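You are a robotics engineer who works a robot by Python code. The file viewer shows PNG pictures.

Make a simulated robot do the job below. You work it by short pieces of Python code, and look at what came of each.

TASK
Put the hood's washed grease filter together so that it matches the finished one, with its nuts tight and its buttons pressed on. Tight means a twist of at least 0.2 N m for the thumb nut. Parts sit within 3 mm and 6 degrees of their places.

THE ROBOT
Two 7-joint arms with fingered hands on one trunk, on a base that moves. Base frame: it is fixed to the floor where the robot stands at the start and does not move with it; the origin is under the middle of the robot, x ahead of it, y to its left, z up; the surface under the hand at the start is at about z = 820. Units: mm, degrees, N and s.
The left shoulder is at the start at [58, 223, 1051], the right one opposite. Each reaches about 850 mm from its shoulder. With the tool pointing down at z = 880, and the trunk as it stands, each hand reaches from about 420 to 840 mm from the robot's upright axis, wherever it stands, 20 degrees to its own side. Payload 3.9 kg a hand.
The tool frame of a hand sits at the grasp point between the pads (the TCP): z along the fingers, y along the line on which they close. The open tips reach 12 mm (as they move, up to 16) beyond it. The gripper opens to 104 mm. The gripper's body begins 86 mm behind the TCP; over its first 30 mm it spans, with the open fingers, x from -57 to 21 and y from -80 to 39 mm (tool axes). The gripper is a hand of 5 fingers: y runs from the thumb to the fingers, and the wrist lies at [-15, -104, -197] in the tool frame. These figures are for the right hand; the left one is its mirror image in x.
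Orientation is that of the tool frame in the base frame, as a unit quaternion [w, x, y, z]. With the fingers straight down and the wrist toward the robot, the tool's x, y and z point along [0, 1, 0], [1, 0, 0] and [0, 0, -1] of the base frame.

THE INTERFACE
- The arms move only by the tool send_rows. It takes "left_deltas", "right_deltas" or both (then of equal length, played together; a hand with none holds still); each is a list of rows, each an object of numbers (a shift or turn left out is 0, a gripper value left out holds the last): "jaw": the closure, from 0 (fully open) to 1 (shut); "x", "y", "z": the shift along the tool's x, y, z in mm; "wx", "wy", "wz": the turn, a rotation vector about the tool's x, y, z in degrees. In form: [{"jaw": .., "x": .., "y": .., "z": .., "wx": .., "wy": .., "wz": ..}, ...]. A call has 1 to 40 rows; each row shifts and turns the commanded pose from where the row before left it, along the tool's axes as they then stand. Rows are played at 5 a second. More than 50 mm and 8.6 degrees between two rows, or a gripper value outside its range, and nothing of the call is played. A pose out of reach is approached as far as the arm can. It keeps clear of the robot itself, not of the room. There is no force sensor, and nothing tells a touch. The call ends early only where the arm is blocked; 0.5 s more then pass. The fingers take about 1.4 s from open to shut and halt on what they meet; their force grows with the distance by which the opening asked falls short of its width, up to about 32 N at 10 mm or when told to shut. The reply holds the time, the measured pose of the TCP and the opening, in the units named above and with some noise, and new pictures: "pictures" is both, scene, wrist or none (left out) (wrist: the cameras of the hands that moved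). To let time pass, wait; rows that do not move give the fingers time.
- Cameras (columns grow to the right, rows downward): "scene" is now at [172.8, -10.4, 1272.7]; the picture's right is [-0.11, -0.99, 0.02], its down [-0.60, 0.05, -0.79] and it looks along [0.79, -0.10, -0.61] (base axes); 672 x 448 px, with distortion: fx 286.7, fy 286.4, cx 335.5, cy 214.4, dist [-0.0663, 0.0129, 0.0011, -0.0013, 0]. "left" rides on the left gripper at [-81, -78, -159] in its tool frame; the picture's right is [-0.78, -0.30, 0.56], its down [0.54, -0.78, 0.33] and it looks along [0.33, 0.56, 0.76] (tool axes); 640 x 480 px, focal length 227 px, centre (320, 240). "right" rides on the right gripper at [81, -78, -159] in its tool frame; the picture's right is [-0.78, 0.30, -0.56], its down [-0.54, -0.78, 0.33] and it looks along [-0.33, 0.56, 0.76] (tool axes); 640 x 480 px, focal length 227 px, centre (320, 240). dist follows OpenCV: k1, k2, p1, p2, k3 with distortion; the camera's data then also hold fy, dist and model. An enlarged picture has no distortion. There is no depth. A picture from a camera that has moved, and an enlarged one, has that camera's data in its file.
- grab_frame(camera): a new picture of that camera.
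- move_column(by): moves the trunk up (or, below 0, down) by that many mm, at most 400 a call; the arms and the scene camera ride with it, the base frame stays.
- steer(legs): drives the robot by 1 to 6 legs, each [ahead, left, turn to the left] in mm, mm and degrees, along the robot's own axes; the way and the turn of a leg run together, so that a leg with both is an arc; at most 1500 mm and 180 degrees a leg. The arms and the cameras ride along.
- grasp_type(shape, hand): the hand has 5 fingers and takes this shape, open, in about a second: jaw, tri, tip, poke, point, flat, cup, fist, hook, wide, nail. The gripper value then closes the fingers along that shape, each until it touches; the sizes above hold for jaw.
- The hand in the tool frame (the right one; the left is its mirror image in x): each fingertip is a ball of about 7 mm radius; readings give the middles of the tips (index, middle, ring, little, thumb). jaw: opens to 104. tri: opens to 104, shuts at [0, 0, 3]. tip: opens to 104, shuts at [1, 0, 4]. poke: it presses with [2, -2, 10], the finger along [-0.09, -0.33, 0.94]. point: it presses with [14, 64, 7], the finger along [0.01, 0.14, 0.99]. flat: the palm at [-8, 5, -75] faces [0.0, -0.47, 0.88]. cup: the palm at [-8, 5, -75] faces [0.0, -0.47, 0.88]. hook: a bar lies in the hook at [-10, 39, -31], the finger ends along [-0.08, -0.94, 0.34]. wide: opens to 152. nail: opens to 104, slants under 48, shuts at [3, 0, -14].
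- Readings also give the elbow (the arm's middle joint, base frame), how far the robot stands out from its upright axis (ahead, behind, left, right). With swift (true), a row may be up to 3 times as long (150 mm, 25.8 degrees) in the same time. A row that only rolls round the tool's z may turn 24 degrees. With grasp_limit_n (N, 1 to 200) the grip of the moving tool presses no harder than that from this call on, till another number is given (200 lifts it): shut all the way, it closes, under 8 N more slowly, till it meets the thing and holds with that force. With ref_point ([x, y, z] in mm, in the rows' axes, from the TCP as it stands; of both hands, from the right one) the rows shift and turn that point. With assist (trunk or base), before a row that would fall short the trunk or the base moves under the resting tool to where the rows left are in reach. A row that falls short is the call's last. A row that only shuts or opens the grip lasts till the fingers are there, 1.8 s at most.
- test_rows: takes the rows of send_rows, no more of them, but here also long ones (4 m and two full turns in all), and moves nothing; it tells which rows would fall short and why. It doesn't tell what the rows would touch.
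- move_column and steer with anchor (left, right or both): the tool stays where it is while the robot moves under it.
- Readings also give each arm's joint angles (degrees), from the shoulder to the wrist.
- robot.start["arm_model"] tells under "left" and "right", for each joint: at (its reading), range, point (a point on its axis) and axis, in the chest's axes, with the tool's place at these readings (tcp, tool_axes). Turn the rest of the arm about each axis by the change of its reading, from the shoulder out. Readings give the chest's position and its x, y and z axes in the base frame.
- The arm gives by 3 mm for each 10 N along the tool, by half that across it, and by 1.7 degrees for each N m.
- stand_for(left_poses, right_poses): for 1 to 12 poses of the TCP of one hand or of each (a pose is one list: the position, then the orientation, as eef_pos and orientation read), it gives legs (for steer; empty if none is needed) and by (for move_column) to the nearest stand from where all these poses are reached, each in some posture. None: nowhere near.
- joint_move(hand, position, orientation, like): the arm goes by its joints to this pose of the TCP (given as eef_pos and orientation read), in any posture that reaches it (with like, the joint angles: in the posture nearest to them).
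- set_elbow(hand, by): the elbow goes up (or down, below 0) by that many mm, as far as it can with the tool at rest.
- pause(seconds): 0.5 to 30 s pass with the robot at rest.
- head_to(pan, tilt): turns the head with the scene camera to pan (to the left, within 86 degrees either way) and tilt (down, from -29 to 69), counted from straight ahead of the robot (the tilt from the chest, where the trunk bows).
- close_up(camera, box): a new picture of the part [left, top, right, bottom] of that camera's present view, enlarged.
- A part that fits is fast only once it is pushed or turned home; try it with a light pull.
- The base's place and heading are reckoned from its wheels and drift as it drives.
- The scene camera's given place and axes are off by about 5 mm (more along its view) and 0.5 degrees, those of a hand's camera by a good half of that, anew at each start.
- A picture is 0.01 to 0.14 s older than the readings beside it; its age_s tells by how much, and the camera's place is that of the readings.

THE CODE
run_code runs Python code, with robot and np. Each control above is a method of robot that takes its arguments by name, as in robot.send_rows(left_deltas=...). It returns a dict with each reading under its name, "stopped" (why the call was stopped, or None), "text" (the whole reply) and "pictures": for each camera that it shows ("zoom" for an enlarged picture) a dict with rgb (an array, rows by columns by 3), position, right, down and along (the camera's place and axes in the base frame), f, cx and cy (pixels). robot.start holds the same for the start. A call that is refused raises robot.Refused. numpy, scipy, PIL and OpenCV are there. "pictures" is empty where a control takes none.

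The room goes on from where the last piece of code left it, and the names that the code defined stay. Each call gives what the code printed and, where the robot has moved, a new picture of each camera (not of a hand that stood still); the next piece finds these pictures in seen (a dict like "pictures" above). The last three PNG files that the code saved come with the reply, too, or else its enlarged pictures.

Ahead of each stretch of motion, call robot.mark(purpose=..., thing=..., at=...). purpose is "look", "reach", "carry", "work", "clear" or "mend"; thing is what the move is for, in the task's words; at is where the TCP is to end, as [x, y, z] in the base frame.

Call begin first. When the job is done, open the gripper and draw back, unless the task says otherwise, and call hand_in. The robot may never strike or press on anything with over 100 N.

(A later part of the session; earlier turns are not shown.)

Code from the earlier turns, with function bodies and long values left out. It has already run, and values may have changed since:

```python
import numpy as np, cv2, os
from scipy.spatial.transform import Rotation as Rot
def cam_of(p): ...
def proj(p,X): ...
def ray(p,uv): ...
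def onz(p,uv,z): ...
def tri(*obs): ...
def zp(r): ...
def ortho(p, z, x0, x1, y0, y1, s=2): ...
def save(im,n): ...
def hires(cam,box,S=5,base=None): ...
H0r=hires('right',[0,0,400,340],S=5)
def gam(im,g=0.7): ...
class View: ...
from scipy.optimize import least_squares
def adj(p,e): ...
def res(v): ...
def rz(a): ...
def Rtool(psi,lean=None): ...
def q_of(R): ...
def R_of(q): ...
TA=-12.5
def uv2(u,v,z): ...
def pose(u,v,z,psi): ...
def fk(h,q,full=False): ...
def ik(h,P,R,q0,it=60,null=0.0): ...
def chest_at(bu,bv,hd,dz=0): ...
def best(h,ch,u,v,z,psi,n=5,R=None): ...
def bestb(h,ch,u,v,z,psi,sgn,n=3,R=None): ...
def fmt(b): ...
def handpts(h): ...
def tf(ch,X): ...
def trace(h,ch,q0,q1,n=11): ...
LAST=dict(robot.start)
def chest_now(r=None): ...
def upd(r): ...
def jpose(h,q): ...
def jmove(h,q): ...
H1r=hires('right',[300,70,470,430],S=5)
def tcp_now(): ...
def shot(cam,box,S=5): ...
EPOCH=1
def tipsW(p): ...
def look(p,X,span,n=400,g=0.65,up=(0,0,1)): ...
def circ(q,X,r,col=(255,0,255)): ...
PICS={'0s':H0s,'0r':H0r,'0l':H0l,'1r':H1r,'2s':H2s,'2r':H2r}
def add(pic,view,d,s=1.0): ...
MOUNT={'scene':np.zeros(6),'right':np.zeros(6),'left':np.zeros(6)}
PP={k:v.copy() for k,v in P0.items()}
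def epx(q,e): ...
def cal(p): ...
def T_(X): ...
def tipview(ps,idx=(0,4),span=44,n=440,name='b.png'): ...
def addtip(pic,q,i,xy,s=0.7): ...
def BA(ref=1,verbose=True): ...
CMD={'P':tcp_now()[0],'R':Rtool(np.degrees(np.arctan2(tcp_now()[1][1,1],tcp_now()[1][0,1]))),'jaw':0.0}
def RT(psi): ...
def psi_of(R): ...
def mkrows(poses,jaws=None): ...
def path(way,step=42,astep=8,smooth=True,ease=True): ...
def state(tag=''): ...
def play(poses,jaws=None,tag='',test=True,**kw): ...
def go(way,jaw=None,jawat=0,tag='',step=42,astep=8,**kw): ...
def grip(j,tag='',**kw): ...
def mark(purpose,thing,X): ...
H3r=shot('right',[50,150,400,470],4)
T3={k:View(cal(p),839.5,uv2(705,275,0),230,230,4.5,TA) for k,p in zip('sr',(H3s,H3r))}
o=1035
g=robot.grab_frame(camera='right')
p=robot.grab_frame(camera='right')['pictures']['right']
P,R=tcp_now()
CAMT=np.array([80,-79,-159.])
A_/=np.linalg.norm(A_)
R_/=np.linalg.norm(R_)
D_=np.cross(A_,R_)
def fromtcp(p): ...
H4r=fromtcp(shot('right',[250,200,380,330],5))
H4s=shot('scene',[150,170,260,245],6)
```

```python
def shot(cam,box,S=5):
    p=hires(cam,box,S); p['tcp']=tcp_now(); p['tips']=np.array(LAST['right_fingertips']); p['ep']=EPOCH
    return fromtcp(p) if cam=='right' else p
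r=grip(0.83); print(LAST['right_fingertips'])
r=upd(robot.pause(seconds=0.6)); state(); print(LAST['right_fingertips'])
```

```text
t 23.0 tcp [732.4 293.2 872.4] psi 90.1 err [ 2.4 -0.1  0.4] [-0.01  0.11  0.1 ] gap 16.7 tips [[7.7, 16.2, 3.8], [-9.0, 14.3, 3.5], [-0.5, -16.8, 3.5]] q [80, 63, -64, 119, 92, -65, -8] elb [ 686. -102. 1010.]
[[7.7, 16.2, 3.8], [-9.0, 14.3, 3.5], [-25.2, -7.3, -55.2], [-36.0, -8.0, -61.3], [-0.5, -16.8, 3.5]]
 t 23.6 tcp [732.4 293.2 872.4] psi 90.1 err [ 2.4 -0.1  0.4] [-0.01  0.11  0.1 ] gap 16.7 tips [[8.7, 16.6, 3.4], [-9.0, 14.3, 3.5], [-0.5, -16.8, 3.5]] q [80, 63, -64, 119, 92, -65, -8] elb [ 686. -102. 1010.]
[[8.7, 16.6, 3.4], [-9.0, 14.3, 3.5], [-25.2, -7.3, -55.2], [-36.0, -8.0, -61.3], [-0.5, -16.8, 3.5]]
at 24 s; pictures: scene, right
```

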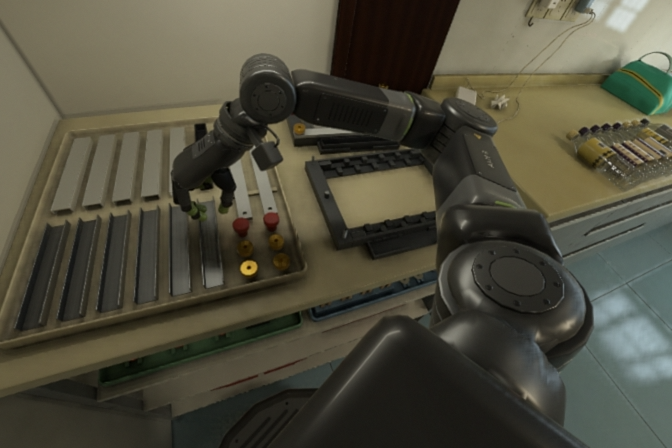

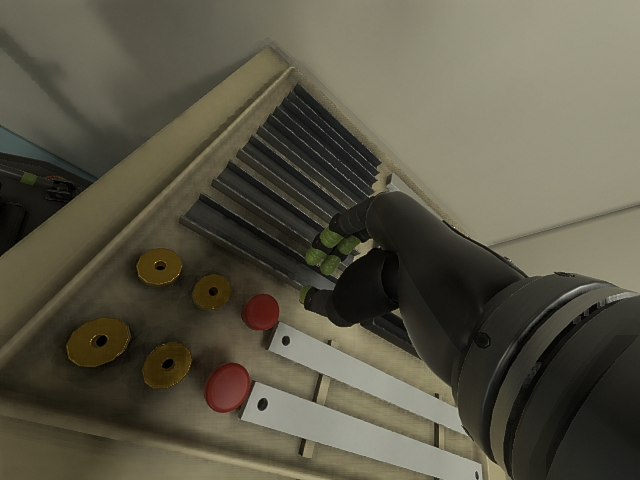

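```python
def err(): return T_(tcp_now()[0]-CMD['P'])
e=err()
r=go([(np.array((731,292.0,839.0))-e,90)],step=12)
r=grip(1.0,grasp_limit_n=12)
def both(name,X=None,span=120,n=640,rb=[170,170,400,400],segs=None):
    P=tcp_now()[0] if X is None else rz(TA)@np.asarray(X,float)
    ps=robot.grab_frame(camera='scene')['pictures']['scene']; c=proj(ps,P); w=max(67,span*0.6*ps['f']/np.linalg.norm(P-ps['position']))
    s=shot('scene',[int(max(0,c[0]-w)),int(max(0,c[1]-w)),int(min(672,c[0]+w)),int(min(448,c[1]+w))],6); r=shot('right',rb,4)
    qs=[look(cal(s),P,span,n),look(cal(r),P,span,n)]
    save(np.hstack([q['rgb'] for q in qs]),name); return s,r
s,r=both('d.png')
```

```text
t 24.7 tcp [730.  291.9 841. ] psi 90.1 err [ 1.4 -0.2  2.4] [ 0.37 -0.19  0.1 ] gap 16.7 tips [[8.7, 16.6, 3.4], [-9.0, 14.6, 3.1], [-0.5, -16.8, 3.5]] q [77, 64, -68, 120, 89, -60, -9] elb [ 682. -109. 1005.]
 t 25.8 tcp [728.4 292.6 839.8] psi 89.98 err [-0.2  0.5  1.2] [ 0.    0.   -0.02] gap 0.0 tips [[8.8, 6.9, 4.2], [-9.2, 7.2, 3.8], [0.0, -5.9, 3.4]] q [77, 64, -68, 120, 89, -60, -9] elb [ 683. -105. 1002.]
at 26 s; pictures: scene, right, d.png
```

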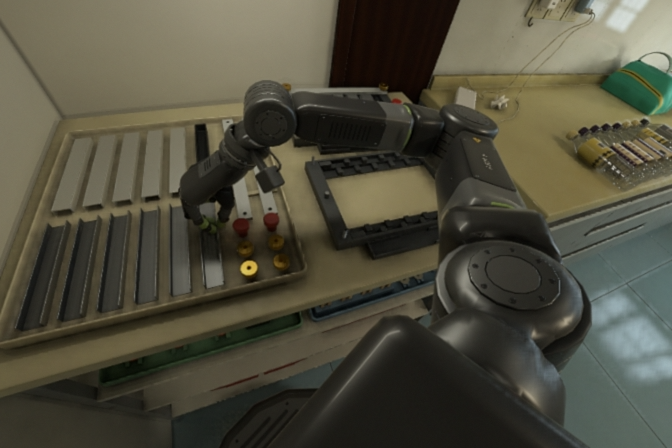

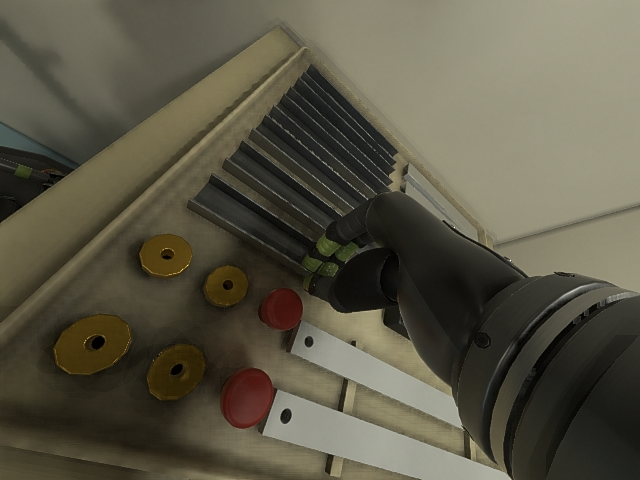

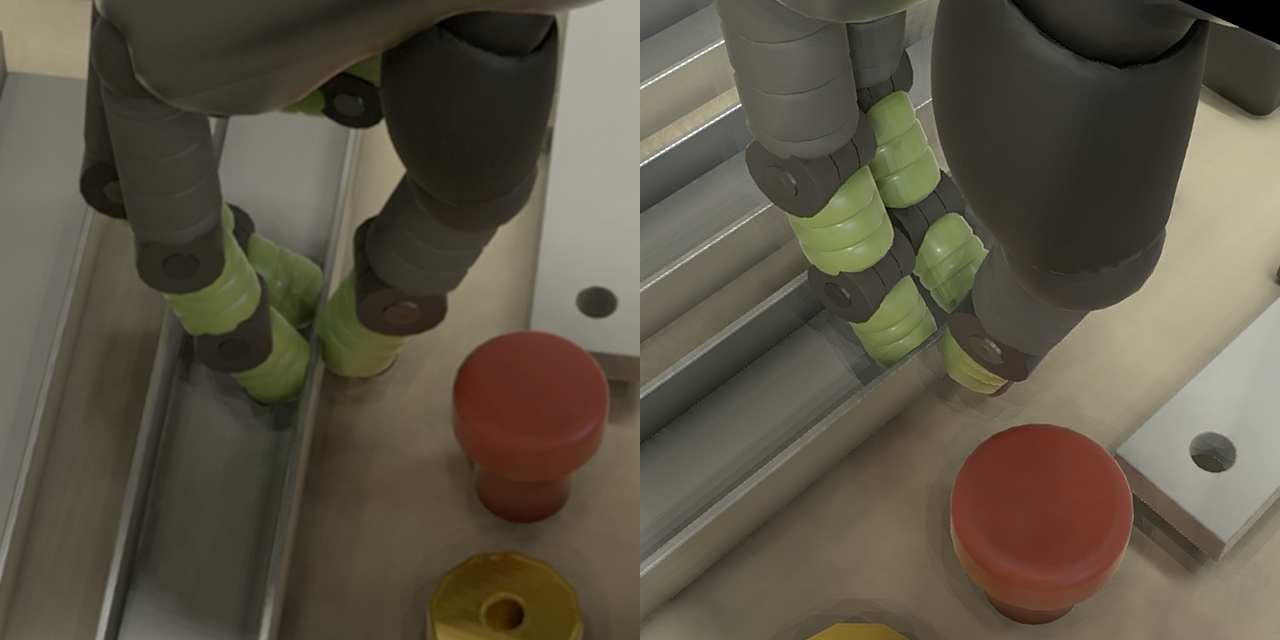

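```python
GR=tcp_now()
mark('carry','first lower channel (dark baffle)',(764,36,839))
r=go([((728.6,292.0,850),90),((728.6,292.0,890),90)],step=15)
def chan_segs(L=179,W=29,Hh=13,up=True):
    # origin: middle of the channel at its bottom
    S=[]
    for s in (1,-1):
        y=s*(W/2-0.6)
        S.append([(-L/2,y,Hh),(L/2,y,Hh)])
        for e in (1,-1): S.append([(e*L/2,y,0),(e*L/2,y,Hh)])
        S.append([(-L/2,s*W/2,0),(L/2,s*W/2,0)])
    for e in (1,-1): S.append([(e*L/2,-W/2,0 if up else Hh),(e*L/2,W/2,0 if up else Hh)])
    return np.array(S,float)
def inhand(C,Rc,G): return G[1].T@(C-G[0]),G[1].T@Rc
def toworld(HP,G): return G[0]+G[1]@HP[0],G[1]@HP[1]
def wsegs(S,pose): return S@pose[1].T+pose[0]
SL=chan_segs()
HP=inhand(uv2(705.3,306.7,826.6),rz(TA),GR)
def pair(name,X,w,h,sc,segs=(),z=None,rb=[130,150,420,400],g=0.6,keep=None):
    Xw=rz(TA)@np.asarray(X,float)
    if keep is None:
        ps=robot.grab_frame(camera='scene')['pictures']['scene']
        c=proj(ps,np.array([Xw+uv2(a*h/2,b*w/2,0) for a in(1,-1) for b in (1,-1)])); lo=c.min(0)-8; hi=c.max(0)+8; hi=np.maximum(hi,lo+[113,76])
        s=shot('scene',[int(max(0,lo[0])),int(max(0,lo[1])),int(min(672,hi[0])),int(min(448,hi[1]))],6); r=shot('right',rb,4)
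    else: s,r=keep
    vs=[View(cal(p),X[2],Xw,w,h,sc,TA) for p in (s,r)]
    save(np.hstack([v.show(None,g,segs=segs) for v in vs]),name); return s,r,vs
ps=toworld(HP,tcp_now()); s,r,vs=pair('e.png',T_(ps[0])+[0,0,13],90,220,5,wsegs(SL,ps))
```

```text
t 27.1 tcp [729.6 292.3 890.2] psi 89.87 err [1.  0.3 0.2] [-0.11 -0.01 -0.13] gap 0.0 tips [[8.8, 6.9, 4.2], [-9.8, 7.2, 3.7], [-0.5, -5.2, 3.0]] q [83, 63, -64, 120, 94, -67, -8] elb [ 689.  -97. 1018.]
at 27 s; pictures: scene, right, e.png
```

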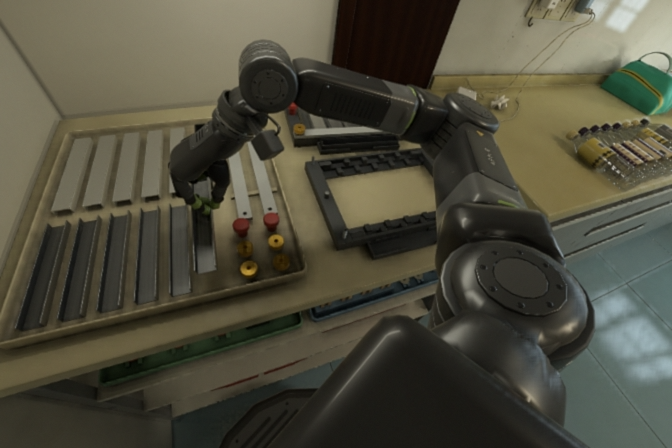

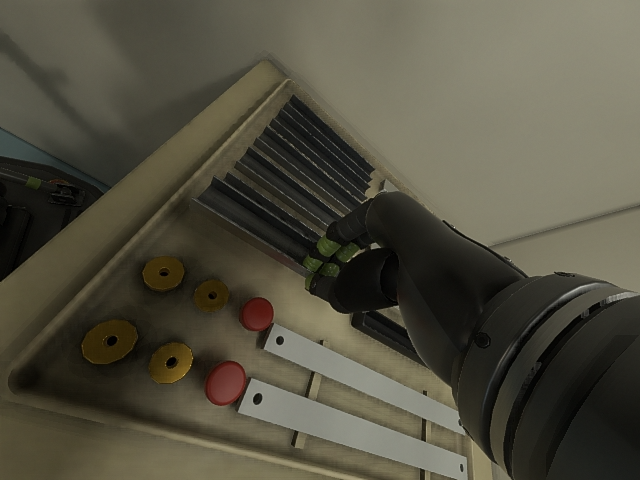

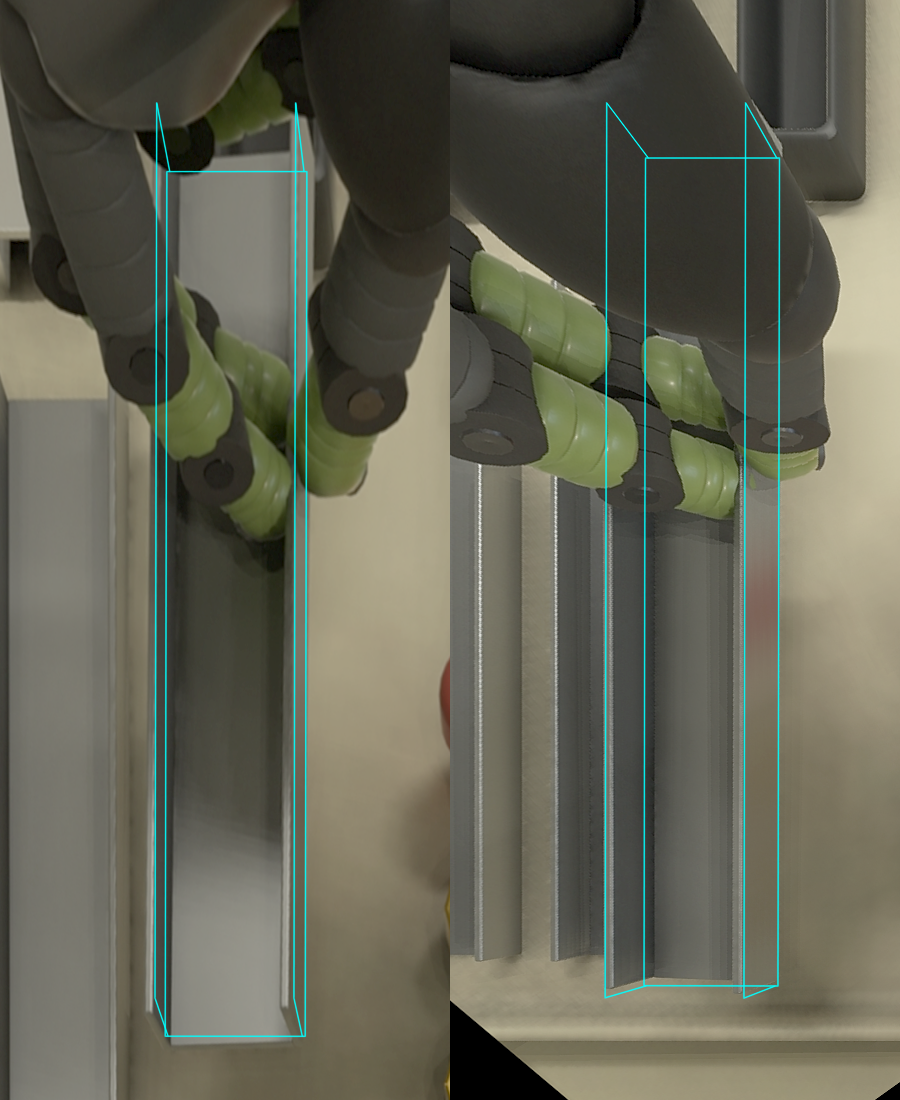

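```python
def CP(L=179,W=29,Hh=13,t=1.3):
    d={}
    for en,e in (('n',-1),('f',1)):
        for sn,s in (('l',1),('r',-1)):
            d[en+sn+'t']=(e*L/2,s*(W/2-t/2),Hh); d[en+sn+'b']=(e*L/2,s*W/2,0); d[en+sn+'i']=(e*L/2,s*(W/2-t),t); d[en+sn+'T']=(e*L/2,s*W/2,Hh)
    return {k:np.array(v,float) for k,v in d.items()}
CPL=CP()
def fitpose(pose0,model,obs,prior=(3,3,3,8,3,3),piv=None,sig=0.4):
    """obs: list of (view, {name:(j,i)}); returns the world pose"""
    C0,R0=pose0; piv=np.zeros(3) if piv is None else np.asarray(piv)
    def mk(v):
        R=R0@Rot.from_rotvec(np.radians(v[3:])).as_matrix(); return C0+R0@(v[:3]+piv)-R@piv,R
    def f(v):
        C,R=mk(v); r=[v/np.array(prior,float)]
        for vw,d in obs:
            for n,xy in d.items(): r.append((vw.pix(C+R@model[n])-np.array(xy))/vw.sc/sig)
        return np.concatenate(r)
    s=least_squares(f,np.zeros(6),loss='soft_l1',f_scale=2); print('fit',s.x.round(2),'res mm',(s.fun[6:]*sig).round(1)); return mk(s.x)
def desc(pose,tag=''): print(tag,'centre',T_(pose[0]).round(1),'roll,pitch,yaw',np.degrees(Rot.from_matrix(rz(-TA)@pose[1]).as_rotvec()).round(2))
def sub(d,o): return {k:(x-o,y) for k,(x,y) in d.items()}
ps2=fitpose(ps,CPL,[(vs[0],dict(nlt=(149,1009),nrt=(285,1005),nlb=(168,1045),nrb=(297,1041),fli=(177,156),fri=(291,153))),(vs[1],sub(dict(nlt=(611,988),nrt=(740,993),nli=(654,977),nrb=(776,985)),450))],piv=(24,-14,9))
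desc(ps); desc(ps2); HP=inhand(*ps2,tcp_now())
_=pair('e2.png',T_(ps[0])+[0,0,13],90,220,5,wsegs(SL,ps2),keep=(s,r))
```

```text
fit [ 0.35  0.87  0.27 -3.88 -1.63 -0.61] res mm [ 0.   0.  -0.2  0.  -0.9 -0.1  0.6 -0.  -0.8  0.5  1.7 -0.4 -0.   0.3
 -0.   0.  -0.1  0.2  0.3 -1. ]
 centre [706.5 306.5 877. ] roll,pitch,yaw [-0.11 -0.01 -0.11]
 centre [707.3 306.9 875.6] roll,pitch,yaw [-3.99 -1.63 -0.72]
at 27 s; pictures: e2.png
```

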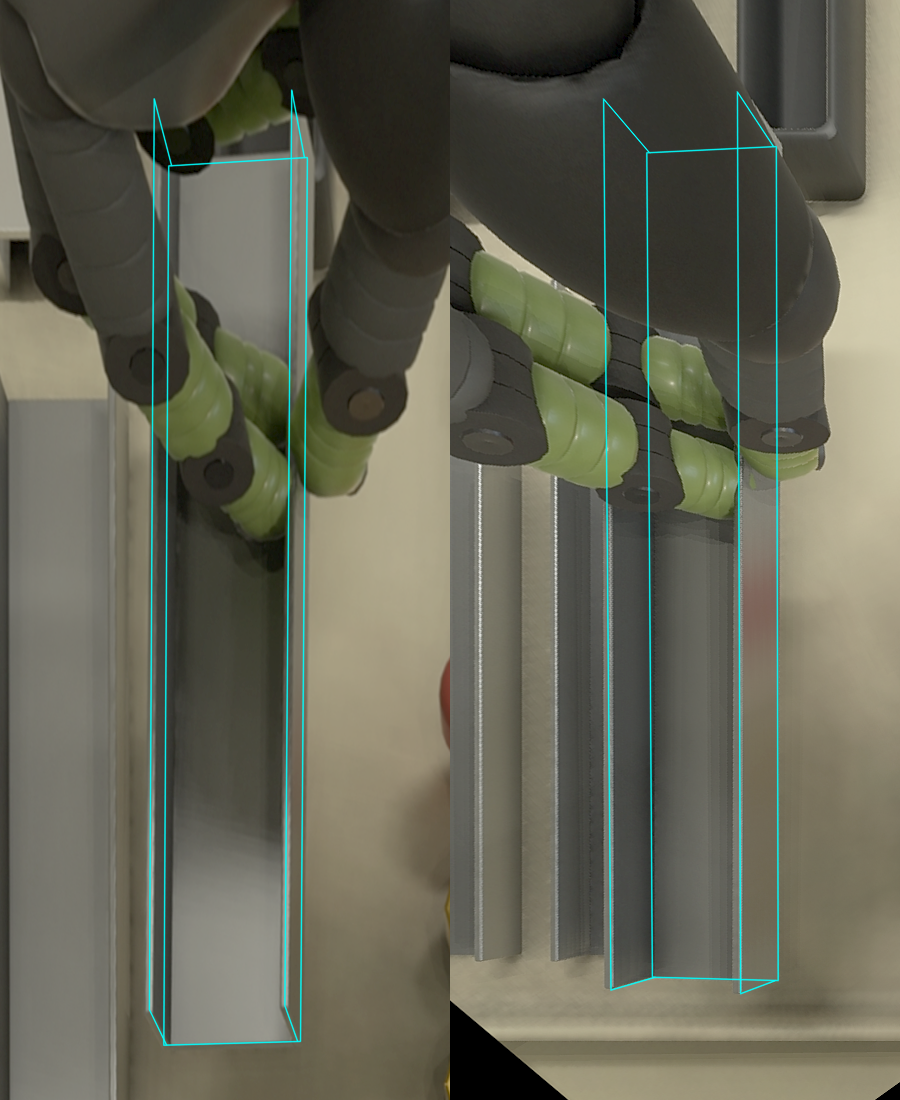

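```python
FC=np.array([740.8,-61.0,844.8]); FYAW=-0.07
def fpose(a,b,c,yaw=0): # a pose in the frame's axes, from the middle of its top
    R=rz(TA+FYAW); return rz(TA)@FC+R@np.array([a,b,c],float),R@rz(yaw)
def tool_for(part,HP):
    R=part[1]@HP[1].T; return T_(part[0]-R@HP[0]),R
def frame_segs():
    S=[]
    def rect(a0,a1,b0,b1,z): S.extend([[(a0,b0,z),(a1,b0,z)],[(a1,b0,z),(a1,b1,z)],[(a1,b1,z),(a0,b1,z)],[(a0,b1,z),(a0,b0,z)]])
    rect(-109.4,109.4,-159.5,159.5,0)
    for s in (1,-1):
        S.append([(-109.4,s*132,0),(109.4,s*132,0)])
        for k in range(-2,3): rect(s*74,s*90,k*44-6,k*44+6,-11)
        for k in (-1.5,-.5,.5,1.5): rect(s*93,s*104,k*44-6,k*44+6,-0.3)
    return np.array(S,float)
SF=frame_segs()
def fsegs(): return wsegs(SF,fpose(0,0,0))
X,R=tool_for(fpose(0,110,8),HP); print(X)
r=go([((740,220,896),None),((X[0],X[1]+25,896),R),(X,R)],step=40)
def pair(name,X,w,h,sc,segs=(),rb=[110,110,440,440],g=0.6,keep=None,segs2=(),vert=False):
    Xw=rz(TA)@np.asarray(X,float)
    if keep is None:
        ps=robot.grab_frame(camera='scene')['pictures']['scene']
        c=proj(ps,np.array([Xw+uv2(a*h/2,b*w/2,0) for a in(1,-1) for b in (1,-1)])); lo=c.min(0)-8; hi=c.max(0)+8; hi=np.maximum(hi,lo+[113,76])
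        s=shot('scene',[int(max(0,lo[0])),int(max(0,lo[1])),int(min(672,hi[0])),int(min(448,hi[1]))],6)
        g0=robot.grab_frame(camera='right')['pictures']['right']
        c=proj(g0,np.array([Xw+uv2(a*h/2,b*w/2,0) for a in(1,0,-1) for b in (1,0,-1)])); lo=np.maximum(c.min(0)-8,0); hi=np.minimum(c.max(0)+8,[500,480]); hi=np.maximum(hi,lo+[161,121])
        r=shot('right',[int(lo[0]),int(lo[1]),int(min(640,hi[0])),int(min(480,hi[1]))],4)
    else: s,r=keep
    vs=[View(cal(p),X[2],Xw,w,h,sc,TA) for p in (s,r)]
    ims=[]
    for v in vs:
        im0=gam(v.im,g); im=v.show(None,g,segs=segs)
        for A,B in segs2:
            a,b=v.pix(np.array([A,B])); cv2.line(im,tuple((a*16).astype(int)),tuple((b*16).astype(int)),(255,200,0),1,cv2.LINE_AA,4)
        ims.append(cv2.addWeighted(im,0.6,im0,0.4,0))
    save(np.vstack(ims) if vert else np.hstack(ims),name); return s,r,vs
ps=toworld(HP,tcp_now()); desc(ps)
s,r,vs=pair('f.png',(745,35,845),150,260,4.6,wsegs(SL,ps),segs2=fsegs())
```

```text
[763.82285721  33.72617072 865.68545527]
 t 29.3 tcp [765.2  32.  865.9] psi 90.15 err [ 1.4 -1.7  0.2] [-0.3   0.39 -0.29] gap 0.0 tips [[9.2, 6.2, 3.9], [-9.8, 7.2, 3.7], [-0.5, -5.2, 3.0]] q [73, 103, -68, 108, 132, -66, -66] elb [ 527. -233. 1088.]
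 centre [742.3  47.3 853.1] roll,pitch,yaw [-0.3   0.39 -0.36]
at 29 s; pictures: scene, right, f.png
```

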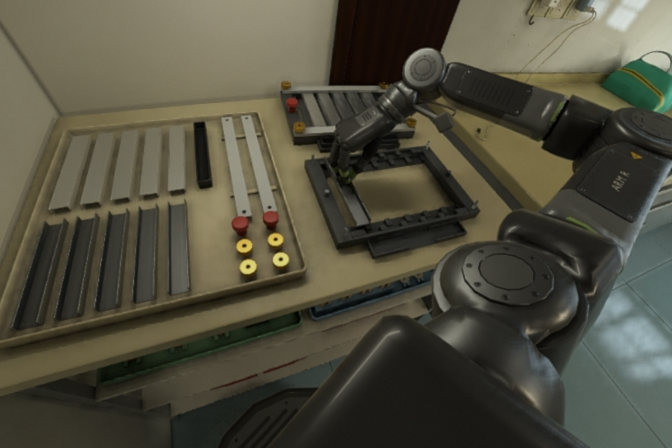

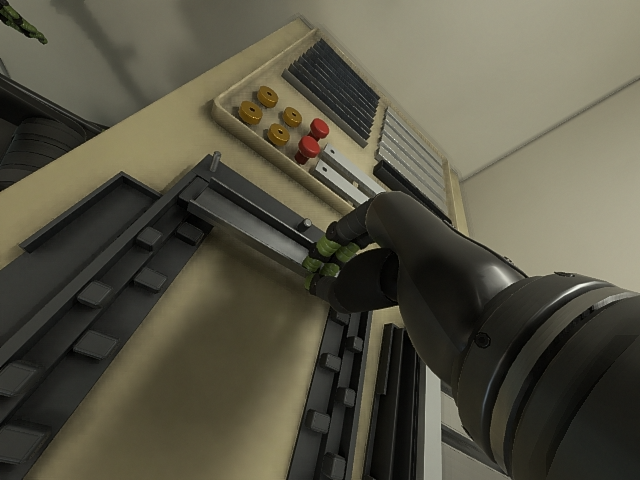

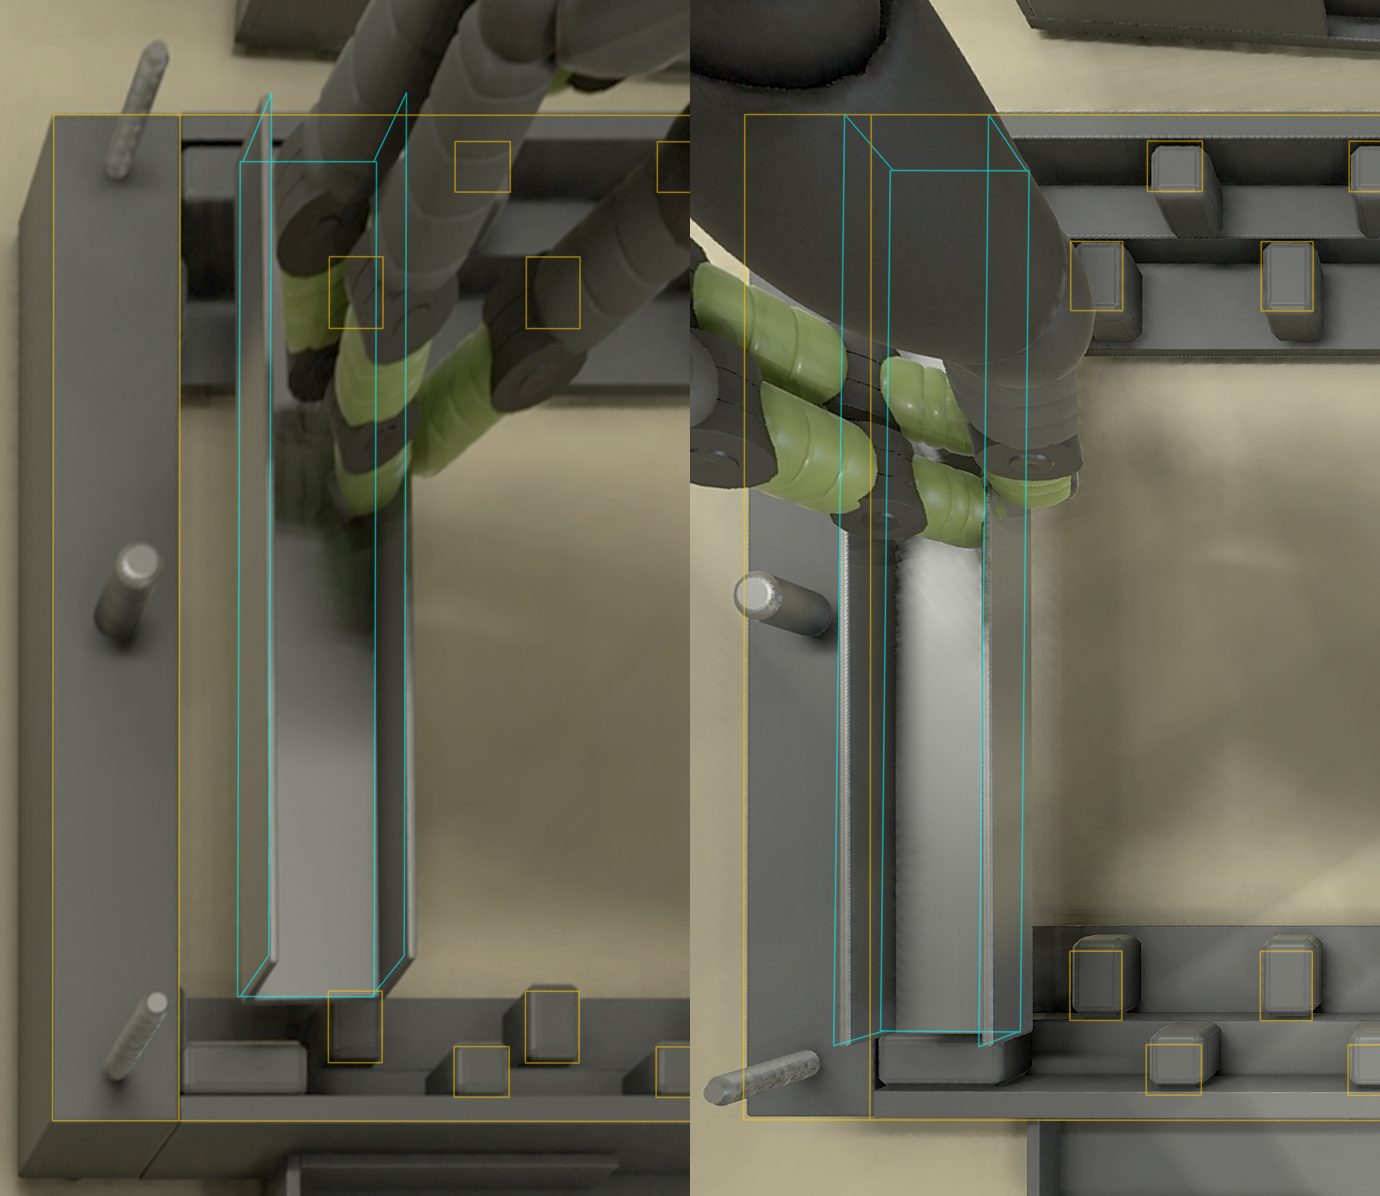

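```python
PICS['5r']=r; PICS['5s']=s
add('5r',vs[1],sub(dict(NL=(749,1116),NLs=(874,1117),sNL=(718,1091),pegL=(755,592)),690),1.3)
add('5s',vs[0],dict(NL=(53,1120),NLs=(179,1120),FL=(54,115),FLs=(181,115),sNL=(157,1002),sFL=(158,50),pegL=(141,560),NLb=(20,1176)),1.2)
def blob(p,X,rad=3.8,span=22,sc=8):
    v=View(cal(p),X[2],X,span,span,sc,TA); g=v.im.astype(float).sum(2)
    J,I=np.meshgrid(np.arange(v.W),np.arange(v.H)); c=np.array([v.W/2,v.H/2]); 
    best=None
    k=np.hypot(*np.meshgrid(np.arange(-int(rad*sc*1.6),int(rad*sc*1.6)+1),np.arange(-int(rad*sc*1.6),int(rad*sc*1.6)+1)))/sc
    ker=np.where((k>rad*0.6)&(k<rad),-1.,0); ker/=-ker.sum(); o=np.where((k>rad)&(k<rad*1.4),1.,0); ker+=o/o.sum()
    f=cv2.filter2D(g,-1,ker); m=np.hypot(J-c[0],I-c[1])<3*sc; f[~m]=-1e9; i,j=np.unravel_index(f.argmax(),f.shape)
    return v,(j,i),f[i,j]
N=BA()
for n in ['FL','FR','NL','NR','sNL','sFL','sNR','sFR','pegL','pegR','d6nl','d6nr','d6fr','d6nrb']: print(n,T_(PP[n]).round(1),end='; ')
print()
vs2=[View(cal(p),845,uv2(745,35,845),150,260,4.6,TA) for p in (s,r)]
def conv(vo,vn,d): # picks made in an older view, in the pixels of a new one
    return {k:vn.pix(onz(vn.p,vo.uv(*xy),vn.z)) for k,xy in d.items()}
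ps2=fitpose(ps,CPL,[(vs2[0],conv(vs[0],vs2[0],dict(nlt=(273,960),nrt=(412,957),nlb=(243,1001),flt=(265,96),flb=(238,163)))),(vs2[1],conv(vs[1],vs2[1],sub(dict(nlt=(847,1046),nrt=(990,1046),nli=(893,1033),nrb=(1033,1031)),690)))],piv=(24,-14,9))
desc(ps2)
```

```text
scene [ 4.27  3.12 -1.52  0.4   0.45 -0.56] +- [0.62 0.51 0.6  0.06 0.07 0.07]
right [-0.84  2.81 -2.9  -0.12  0.19 -0.03] +- [0.33 0.33 0.54 0.06 0.06 0.07]
left [0.14 3.4  1.91 0.19 0.1  0.04] +- [0.7  0.64 0.77 0.09 0.08 0.09]
epochs {0: array([2.95, 0.94, 0.17])}
0l rms 0.43 max 1.6 [0.   0.03 0.01 0.01 0.01 0.  ]
0r rms 0.49 max 2.1 [-0.   -0.03  0.13 -0.02 -0.04 -0.03]
0s rms 0.51 max 2.2 [-0.07  0.06 -0.12  0.01 -0.    0.  ]
1r rms 0.64 max 2.0 [ 0.09  0.05 -0.06  0.02  0.04  0.01]
2r rms 0.53 max 1.2 [ 0.09 -0.02 -0.08  0.01  0.03 -0.02]
2s rms 0.69 max 2.9 [-0.02 -0.1   0.09 -0.   -0.02 -0.  ]
3R rms 0.49 max 1.3 [-0.14  0.15  0.06 -0.04 -0.01  0.02]
3s rms 0.3 max 0.7 [ 0.    0.02 -0.02  0.01 -0.01 -0.01]
5r rms 0.38 max 0.7 [-0.03 -0.15 -0.02  0.03 -0.    0.01]
5s rms 0.27 max 0.6 [-0.03  0.02 -0.02 -0.01 -0.02 -0.01]
pt sd [0.4  0.33 0.62] tips [ 0.8  0.5  1.3  0.1 -0.3 -0.4  0.1 -0.3  0.3  1.  -0.8 -0.1  0.2  0.
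 -0.1 -0.6 -0.3 -0.6 -0.7  0.5  0.8  0.3]
FL [850.9  98.3 844.2]; FR [ 851.  -221.5  844.2]; NL [631.9  98.3 844.2]; NR [ 631.5 -221.1  844.2]; sNL [643.7  84.8 866. ]; sFL [840.1  84.8 866.1]; sNR [ 643.1 -207.1  866.1]; sFR [ 840.  -207.7  866.1]; pegL [742.1  84.9 857.7]; pegR [ 742.  -207.7  857.7]; d6nl [615.8 320.6 839.1]; d6nr [615.9 292.6 839.1]; d6fr [795.2 293.  839.2]; d6nrb [615.5 291.6 826.4]; 
fit [-0.01 -0.1  -0.02 -0.89 -0.32  0.88] res mm [ 0.3  0.1 -0.4  0.1  0.2 -0.   0.4 -0.2 -0.4  0.2  0.   0.1 -0.2 -0.
  0.4 -0.1 -0.4 -0.1]
 centre [742.1  46.7 852.7] roll,pitch,yaw [-1.19  0.07  0.52]
at 29 s; pictures: none, as the robot has not moved
```

```python
FC=np.array([741.3,-61.5,844.2]); FYAW=-0.04
HP=inhand(*ps2,tcp_now())
def go_m(X,R,via=(),**kw):
    """go so that the measured pose ends at X,R (present tracking error taken out)"""
    P,Rm=tcp_now(); e=T_(P-CMD['P']); dR=CMD['R']@Rm.T
    R=RT(R) if np.isscalar(R) else R
    return go([(np.asarray(x,float)-e,dR@(RT(r) if np.isscalar(r) else r) if r is not None else None) for x,r in via]+[(np.asarray(X,float)-e,dR@R)],**kw)
def part_to(a,b,c,yaw=0,via=(),**kw):
    X,R=tool_for(fpose(a,b,c,yaw),HP); r=go_m(X,R,via=[tool_for(fpose(*v),HP) for v in via],**kw)
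    ps=toworld(HP,tcp_now()); F=fpose(0,0,0); print('   part in frame',(F[1].T@(ps[0]-F[0])).round(1),np.degrees(Rot.from_matrix(F[1].T@ps[1]).as_rotvec()).round(2)); return ps
ps=part_to(0,110,-8,via=[(0,110,3)],step=8)
ps=part_to(0,110,-18.5,step=5)
s,r,vs=pair('g.png',(742,40,832),110,240,5,wsegs(SL,ps),segs2=fsegs())
```

```text
t 30.3 tcp [763.2  33.1 849.2] psi 89.79 err [ 0.3 -2.   0.3] [-0.16 -0.07 -0.13] gap 0.0 tips [[9.2, 6.2, 3.9], [-9.8, 7.2, 3.7], [-0.5, -5.2, 3.0]] q [72, 104, -71, 108, 133, -62, -69] elb [ 525. -234. 1084.]
   part in frame [ -1.  109.7  -8. ] [ 0.14 -0.46  0.16]
 t 31.4 tcp [764.7  33.1 838.7] psi 89.66 err [ 0.7 -2.2  0.4] [-0.2   0.03 -0.06] gap 0.0 tips [[9.2, 6.2, 3.9], [-9.8, 7.2, 3.7], [-0.5, -5.2, 3.0]] q [71, 103, -72, 108, 133, -61, -70] elb [ 530. -231. 1083.]
   part in frame [  0.3 109.8 -18.4] [-0.04  0.1   0.07]
at 31 s; pictures: scene, right, g.png
```

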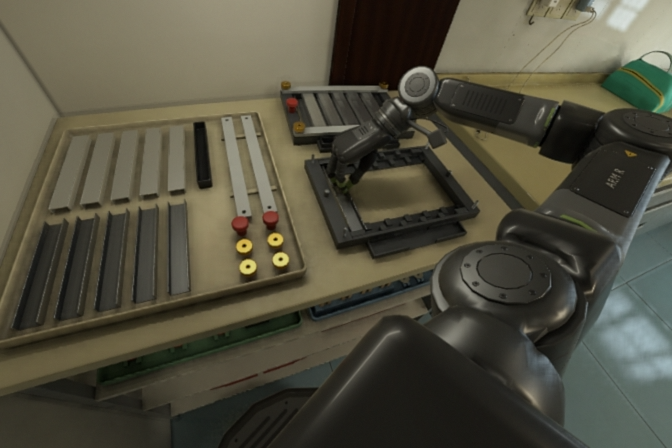

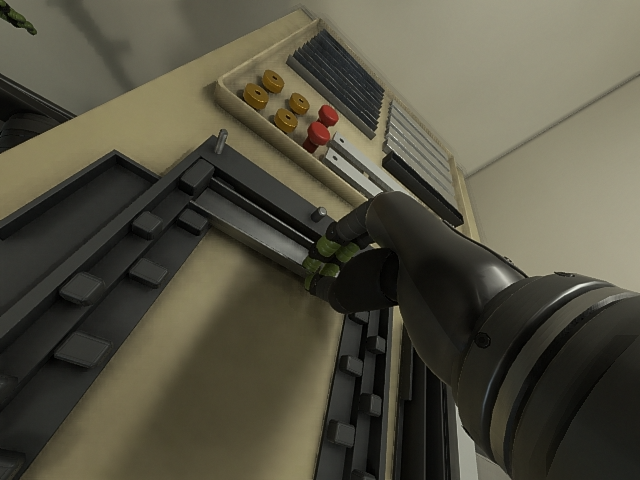

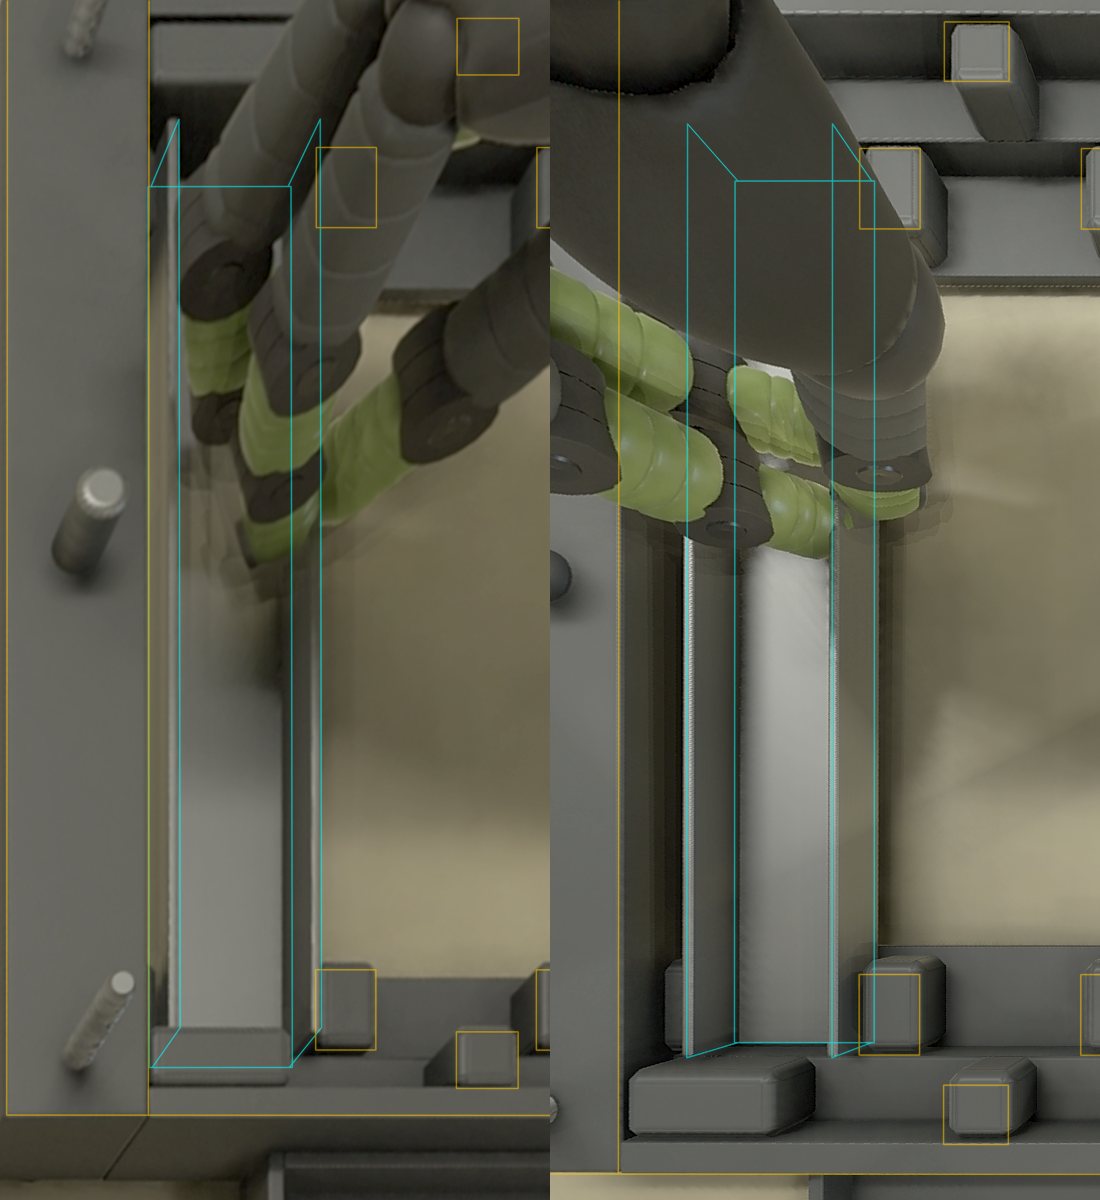

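```python
mark('clear','first lower channel (dark baffle)',(764,33,880))
r=grip(0.86)
X=T_(CMD['P'])
mark('reach','second lower channel (dark baffle)',(705.5,338.5,839))
r=go([((X[0],X[1]-1.5,X[2]+18),None),((X[0]-3,X[1]+15,892),90),((712,300,892),90),((705.5,338.5,858),90)],step=42)
s,r,vs=pair('h.png',(705,350,839),110,220,4.5,[[uv2(615.8,340.7,839.1),uv2(795.2,340.7,839.1)]])
```

```text
t 32.9 tcp [764.5  33.6 839.2] psi 89.66 err [ 0.5 -1.7  0.9] [-0.2   0.03 -0.06] gap 13.2 tips [[9.6, 14.2, 3.6], [-8.6, 14.2, 4.1], [-0.4, -14.4, 2.3]] q [71, 103, -72, 107, 133, -61, -70] elb [ 530. -231. 1083.]
 t 35.6 tcp [704.1 337.4 858.7] psi 89.87 err [-1.4 -1.1  0.7] [-0.02  0.23 -0.13] gap 13.9 tips [[9.6, 14.2, 3.6], [-8.7, 14.9, 3.7], [-0.4, -14.4, 2.3]] q [80, 55, -66, 121, 84, -65, 1] elb [708. -63. 997.]
at 36 s; pictures: scene, right, h.png
```

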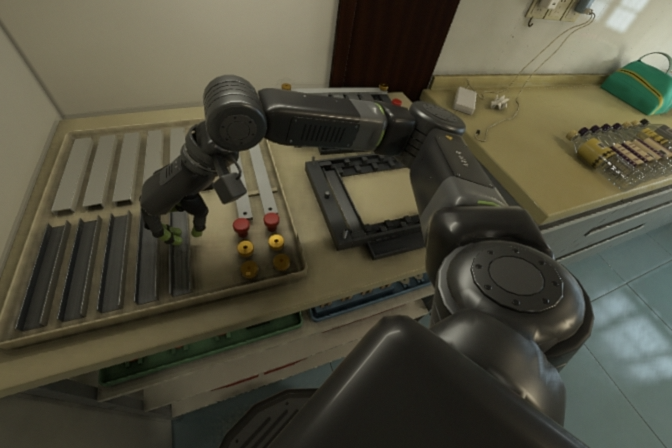

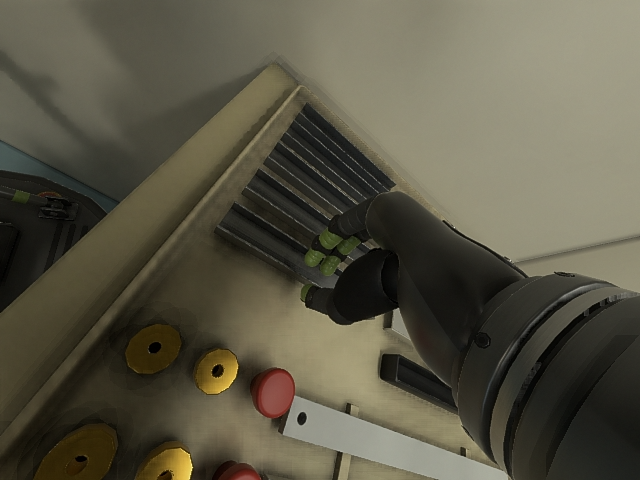

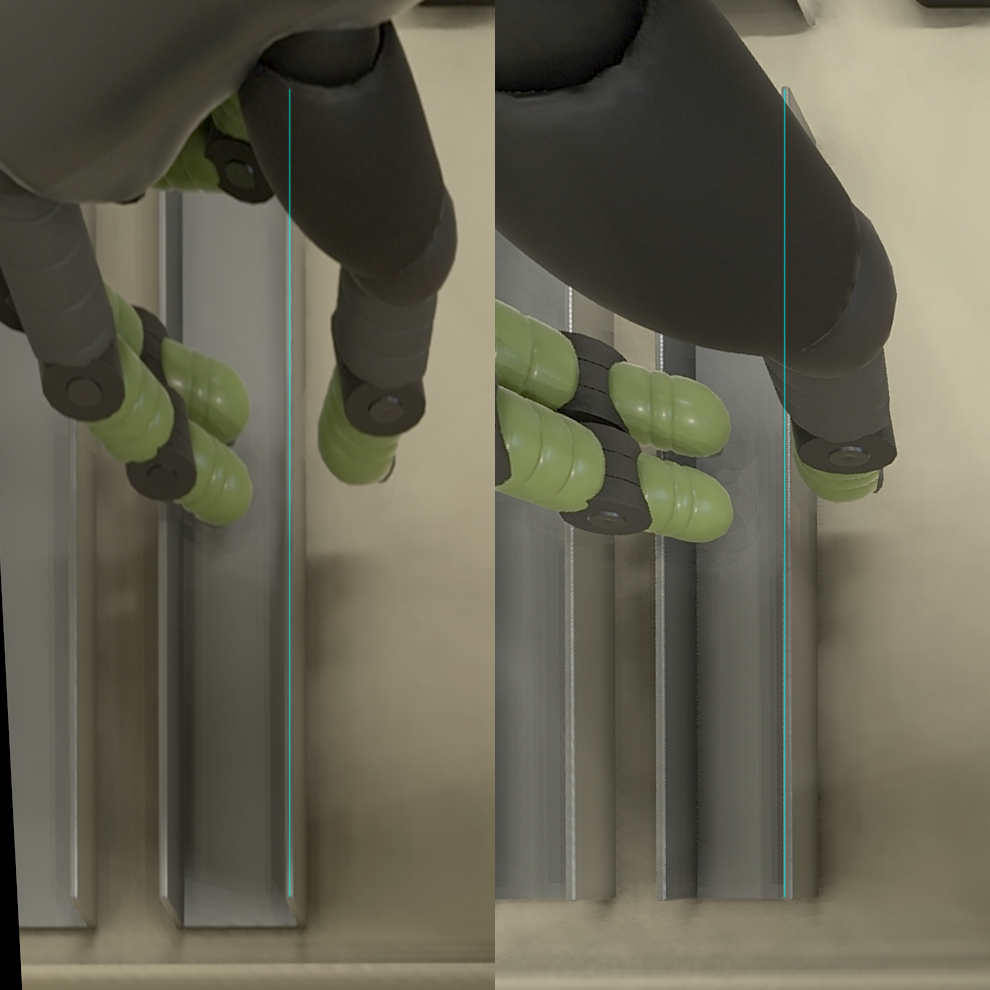

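```python
def pick_lower(vw,side,nm,slot,u=705.5):
    """vw: v of the wall to pinch; side -1: right wall, +1: left wall"""
    global HP,ps,s,r,vs
    go_m((u,vw+side*1.5-0.3,839.5),90,step=8)
    grip(1.0,grasp_limit_n=12)
    G=tcp_now(); tp=np.array(LAST['right_fingertips']); ymid=((tp[0,1]+tp[1,1])/2+tp[4,1])/2
    HP=inhand(uv2(705.5,T_(G[0])[1]+ymid-side*13.85,826.3),rz(TA),G)
    X,R=tool_for(fpose(0,slot,8),HP); X0=T_(CMD['P'])
    mark('carry',nm,X-[0,0,26])
    go([((X0[0],X0[1],X0[2]+16),None),((X0[0]+3,X0[1]-25,896),None),((X[0],X[1]+30 if slot>60 else X[1]+60,896),R),(X,R)],step=42)
    ps=toworld(HP,tcp_now()); desc(ps)
    s,r,vs=pair('f.png',(745,-61.5+slot,852),100,250,5,wsegs(SL,ps),segs2=fsegs())
pick_lower(340.5,-1,'second lower channel (dark baffle)',66)
```

```text
t 36.7 tcp [706.9 339.8 841.8] psi 89.76 err [-0.  -0.1  3. ] [ 0.27 -0.32 -0.37] gap 13.7 tips [[9.6, 14.2, 3.6], [-9.3, 13.3, 3.4], [-0.4, -14.4, 2.3]] q [78, 55, -68, 120, 81, -63, 1] elb [705. -61. 990.]
 t 38.0 tcp [707.2 340.3 839.4] psi 89.87 err [0.3 0.5 0.6] [-0.11 -0.01 -0.26] gap 0.1 tips [[8.8, 7.0, 3.4], [-8.8, 6.0, 3.0], [0.1, -5.5, 3.4]] q [77, 55, -68, 120, 81, -63, 1] elb [702. -61. 988.]
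 t 41.0 tcp [742.5 -11.3 864.9] psi 89.76 err [-0.5 -1.4 -0.4] [-0.24  0.09 -0.07] gap 0.0 tips [[8.8, 7.0, 3.4], [-8.8, 6.0, 3.0], [-0.1, -4.6, 3.4]] q [77, 110, -74, 110, 130, -67, -70] elb [ 488. -242. 1101.]
 centre [740.8   3.  851.7] roll,pitch,yaw [-0.24  0.09 -0.11]
at 41 s; pictures: scene, right, f.png
```

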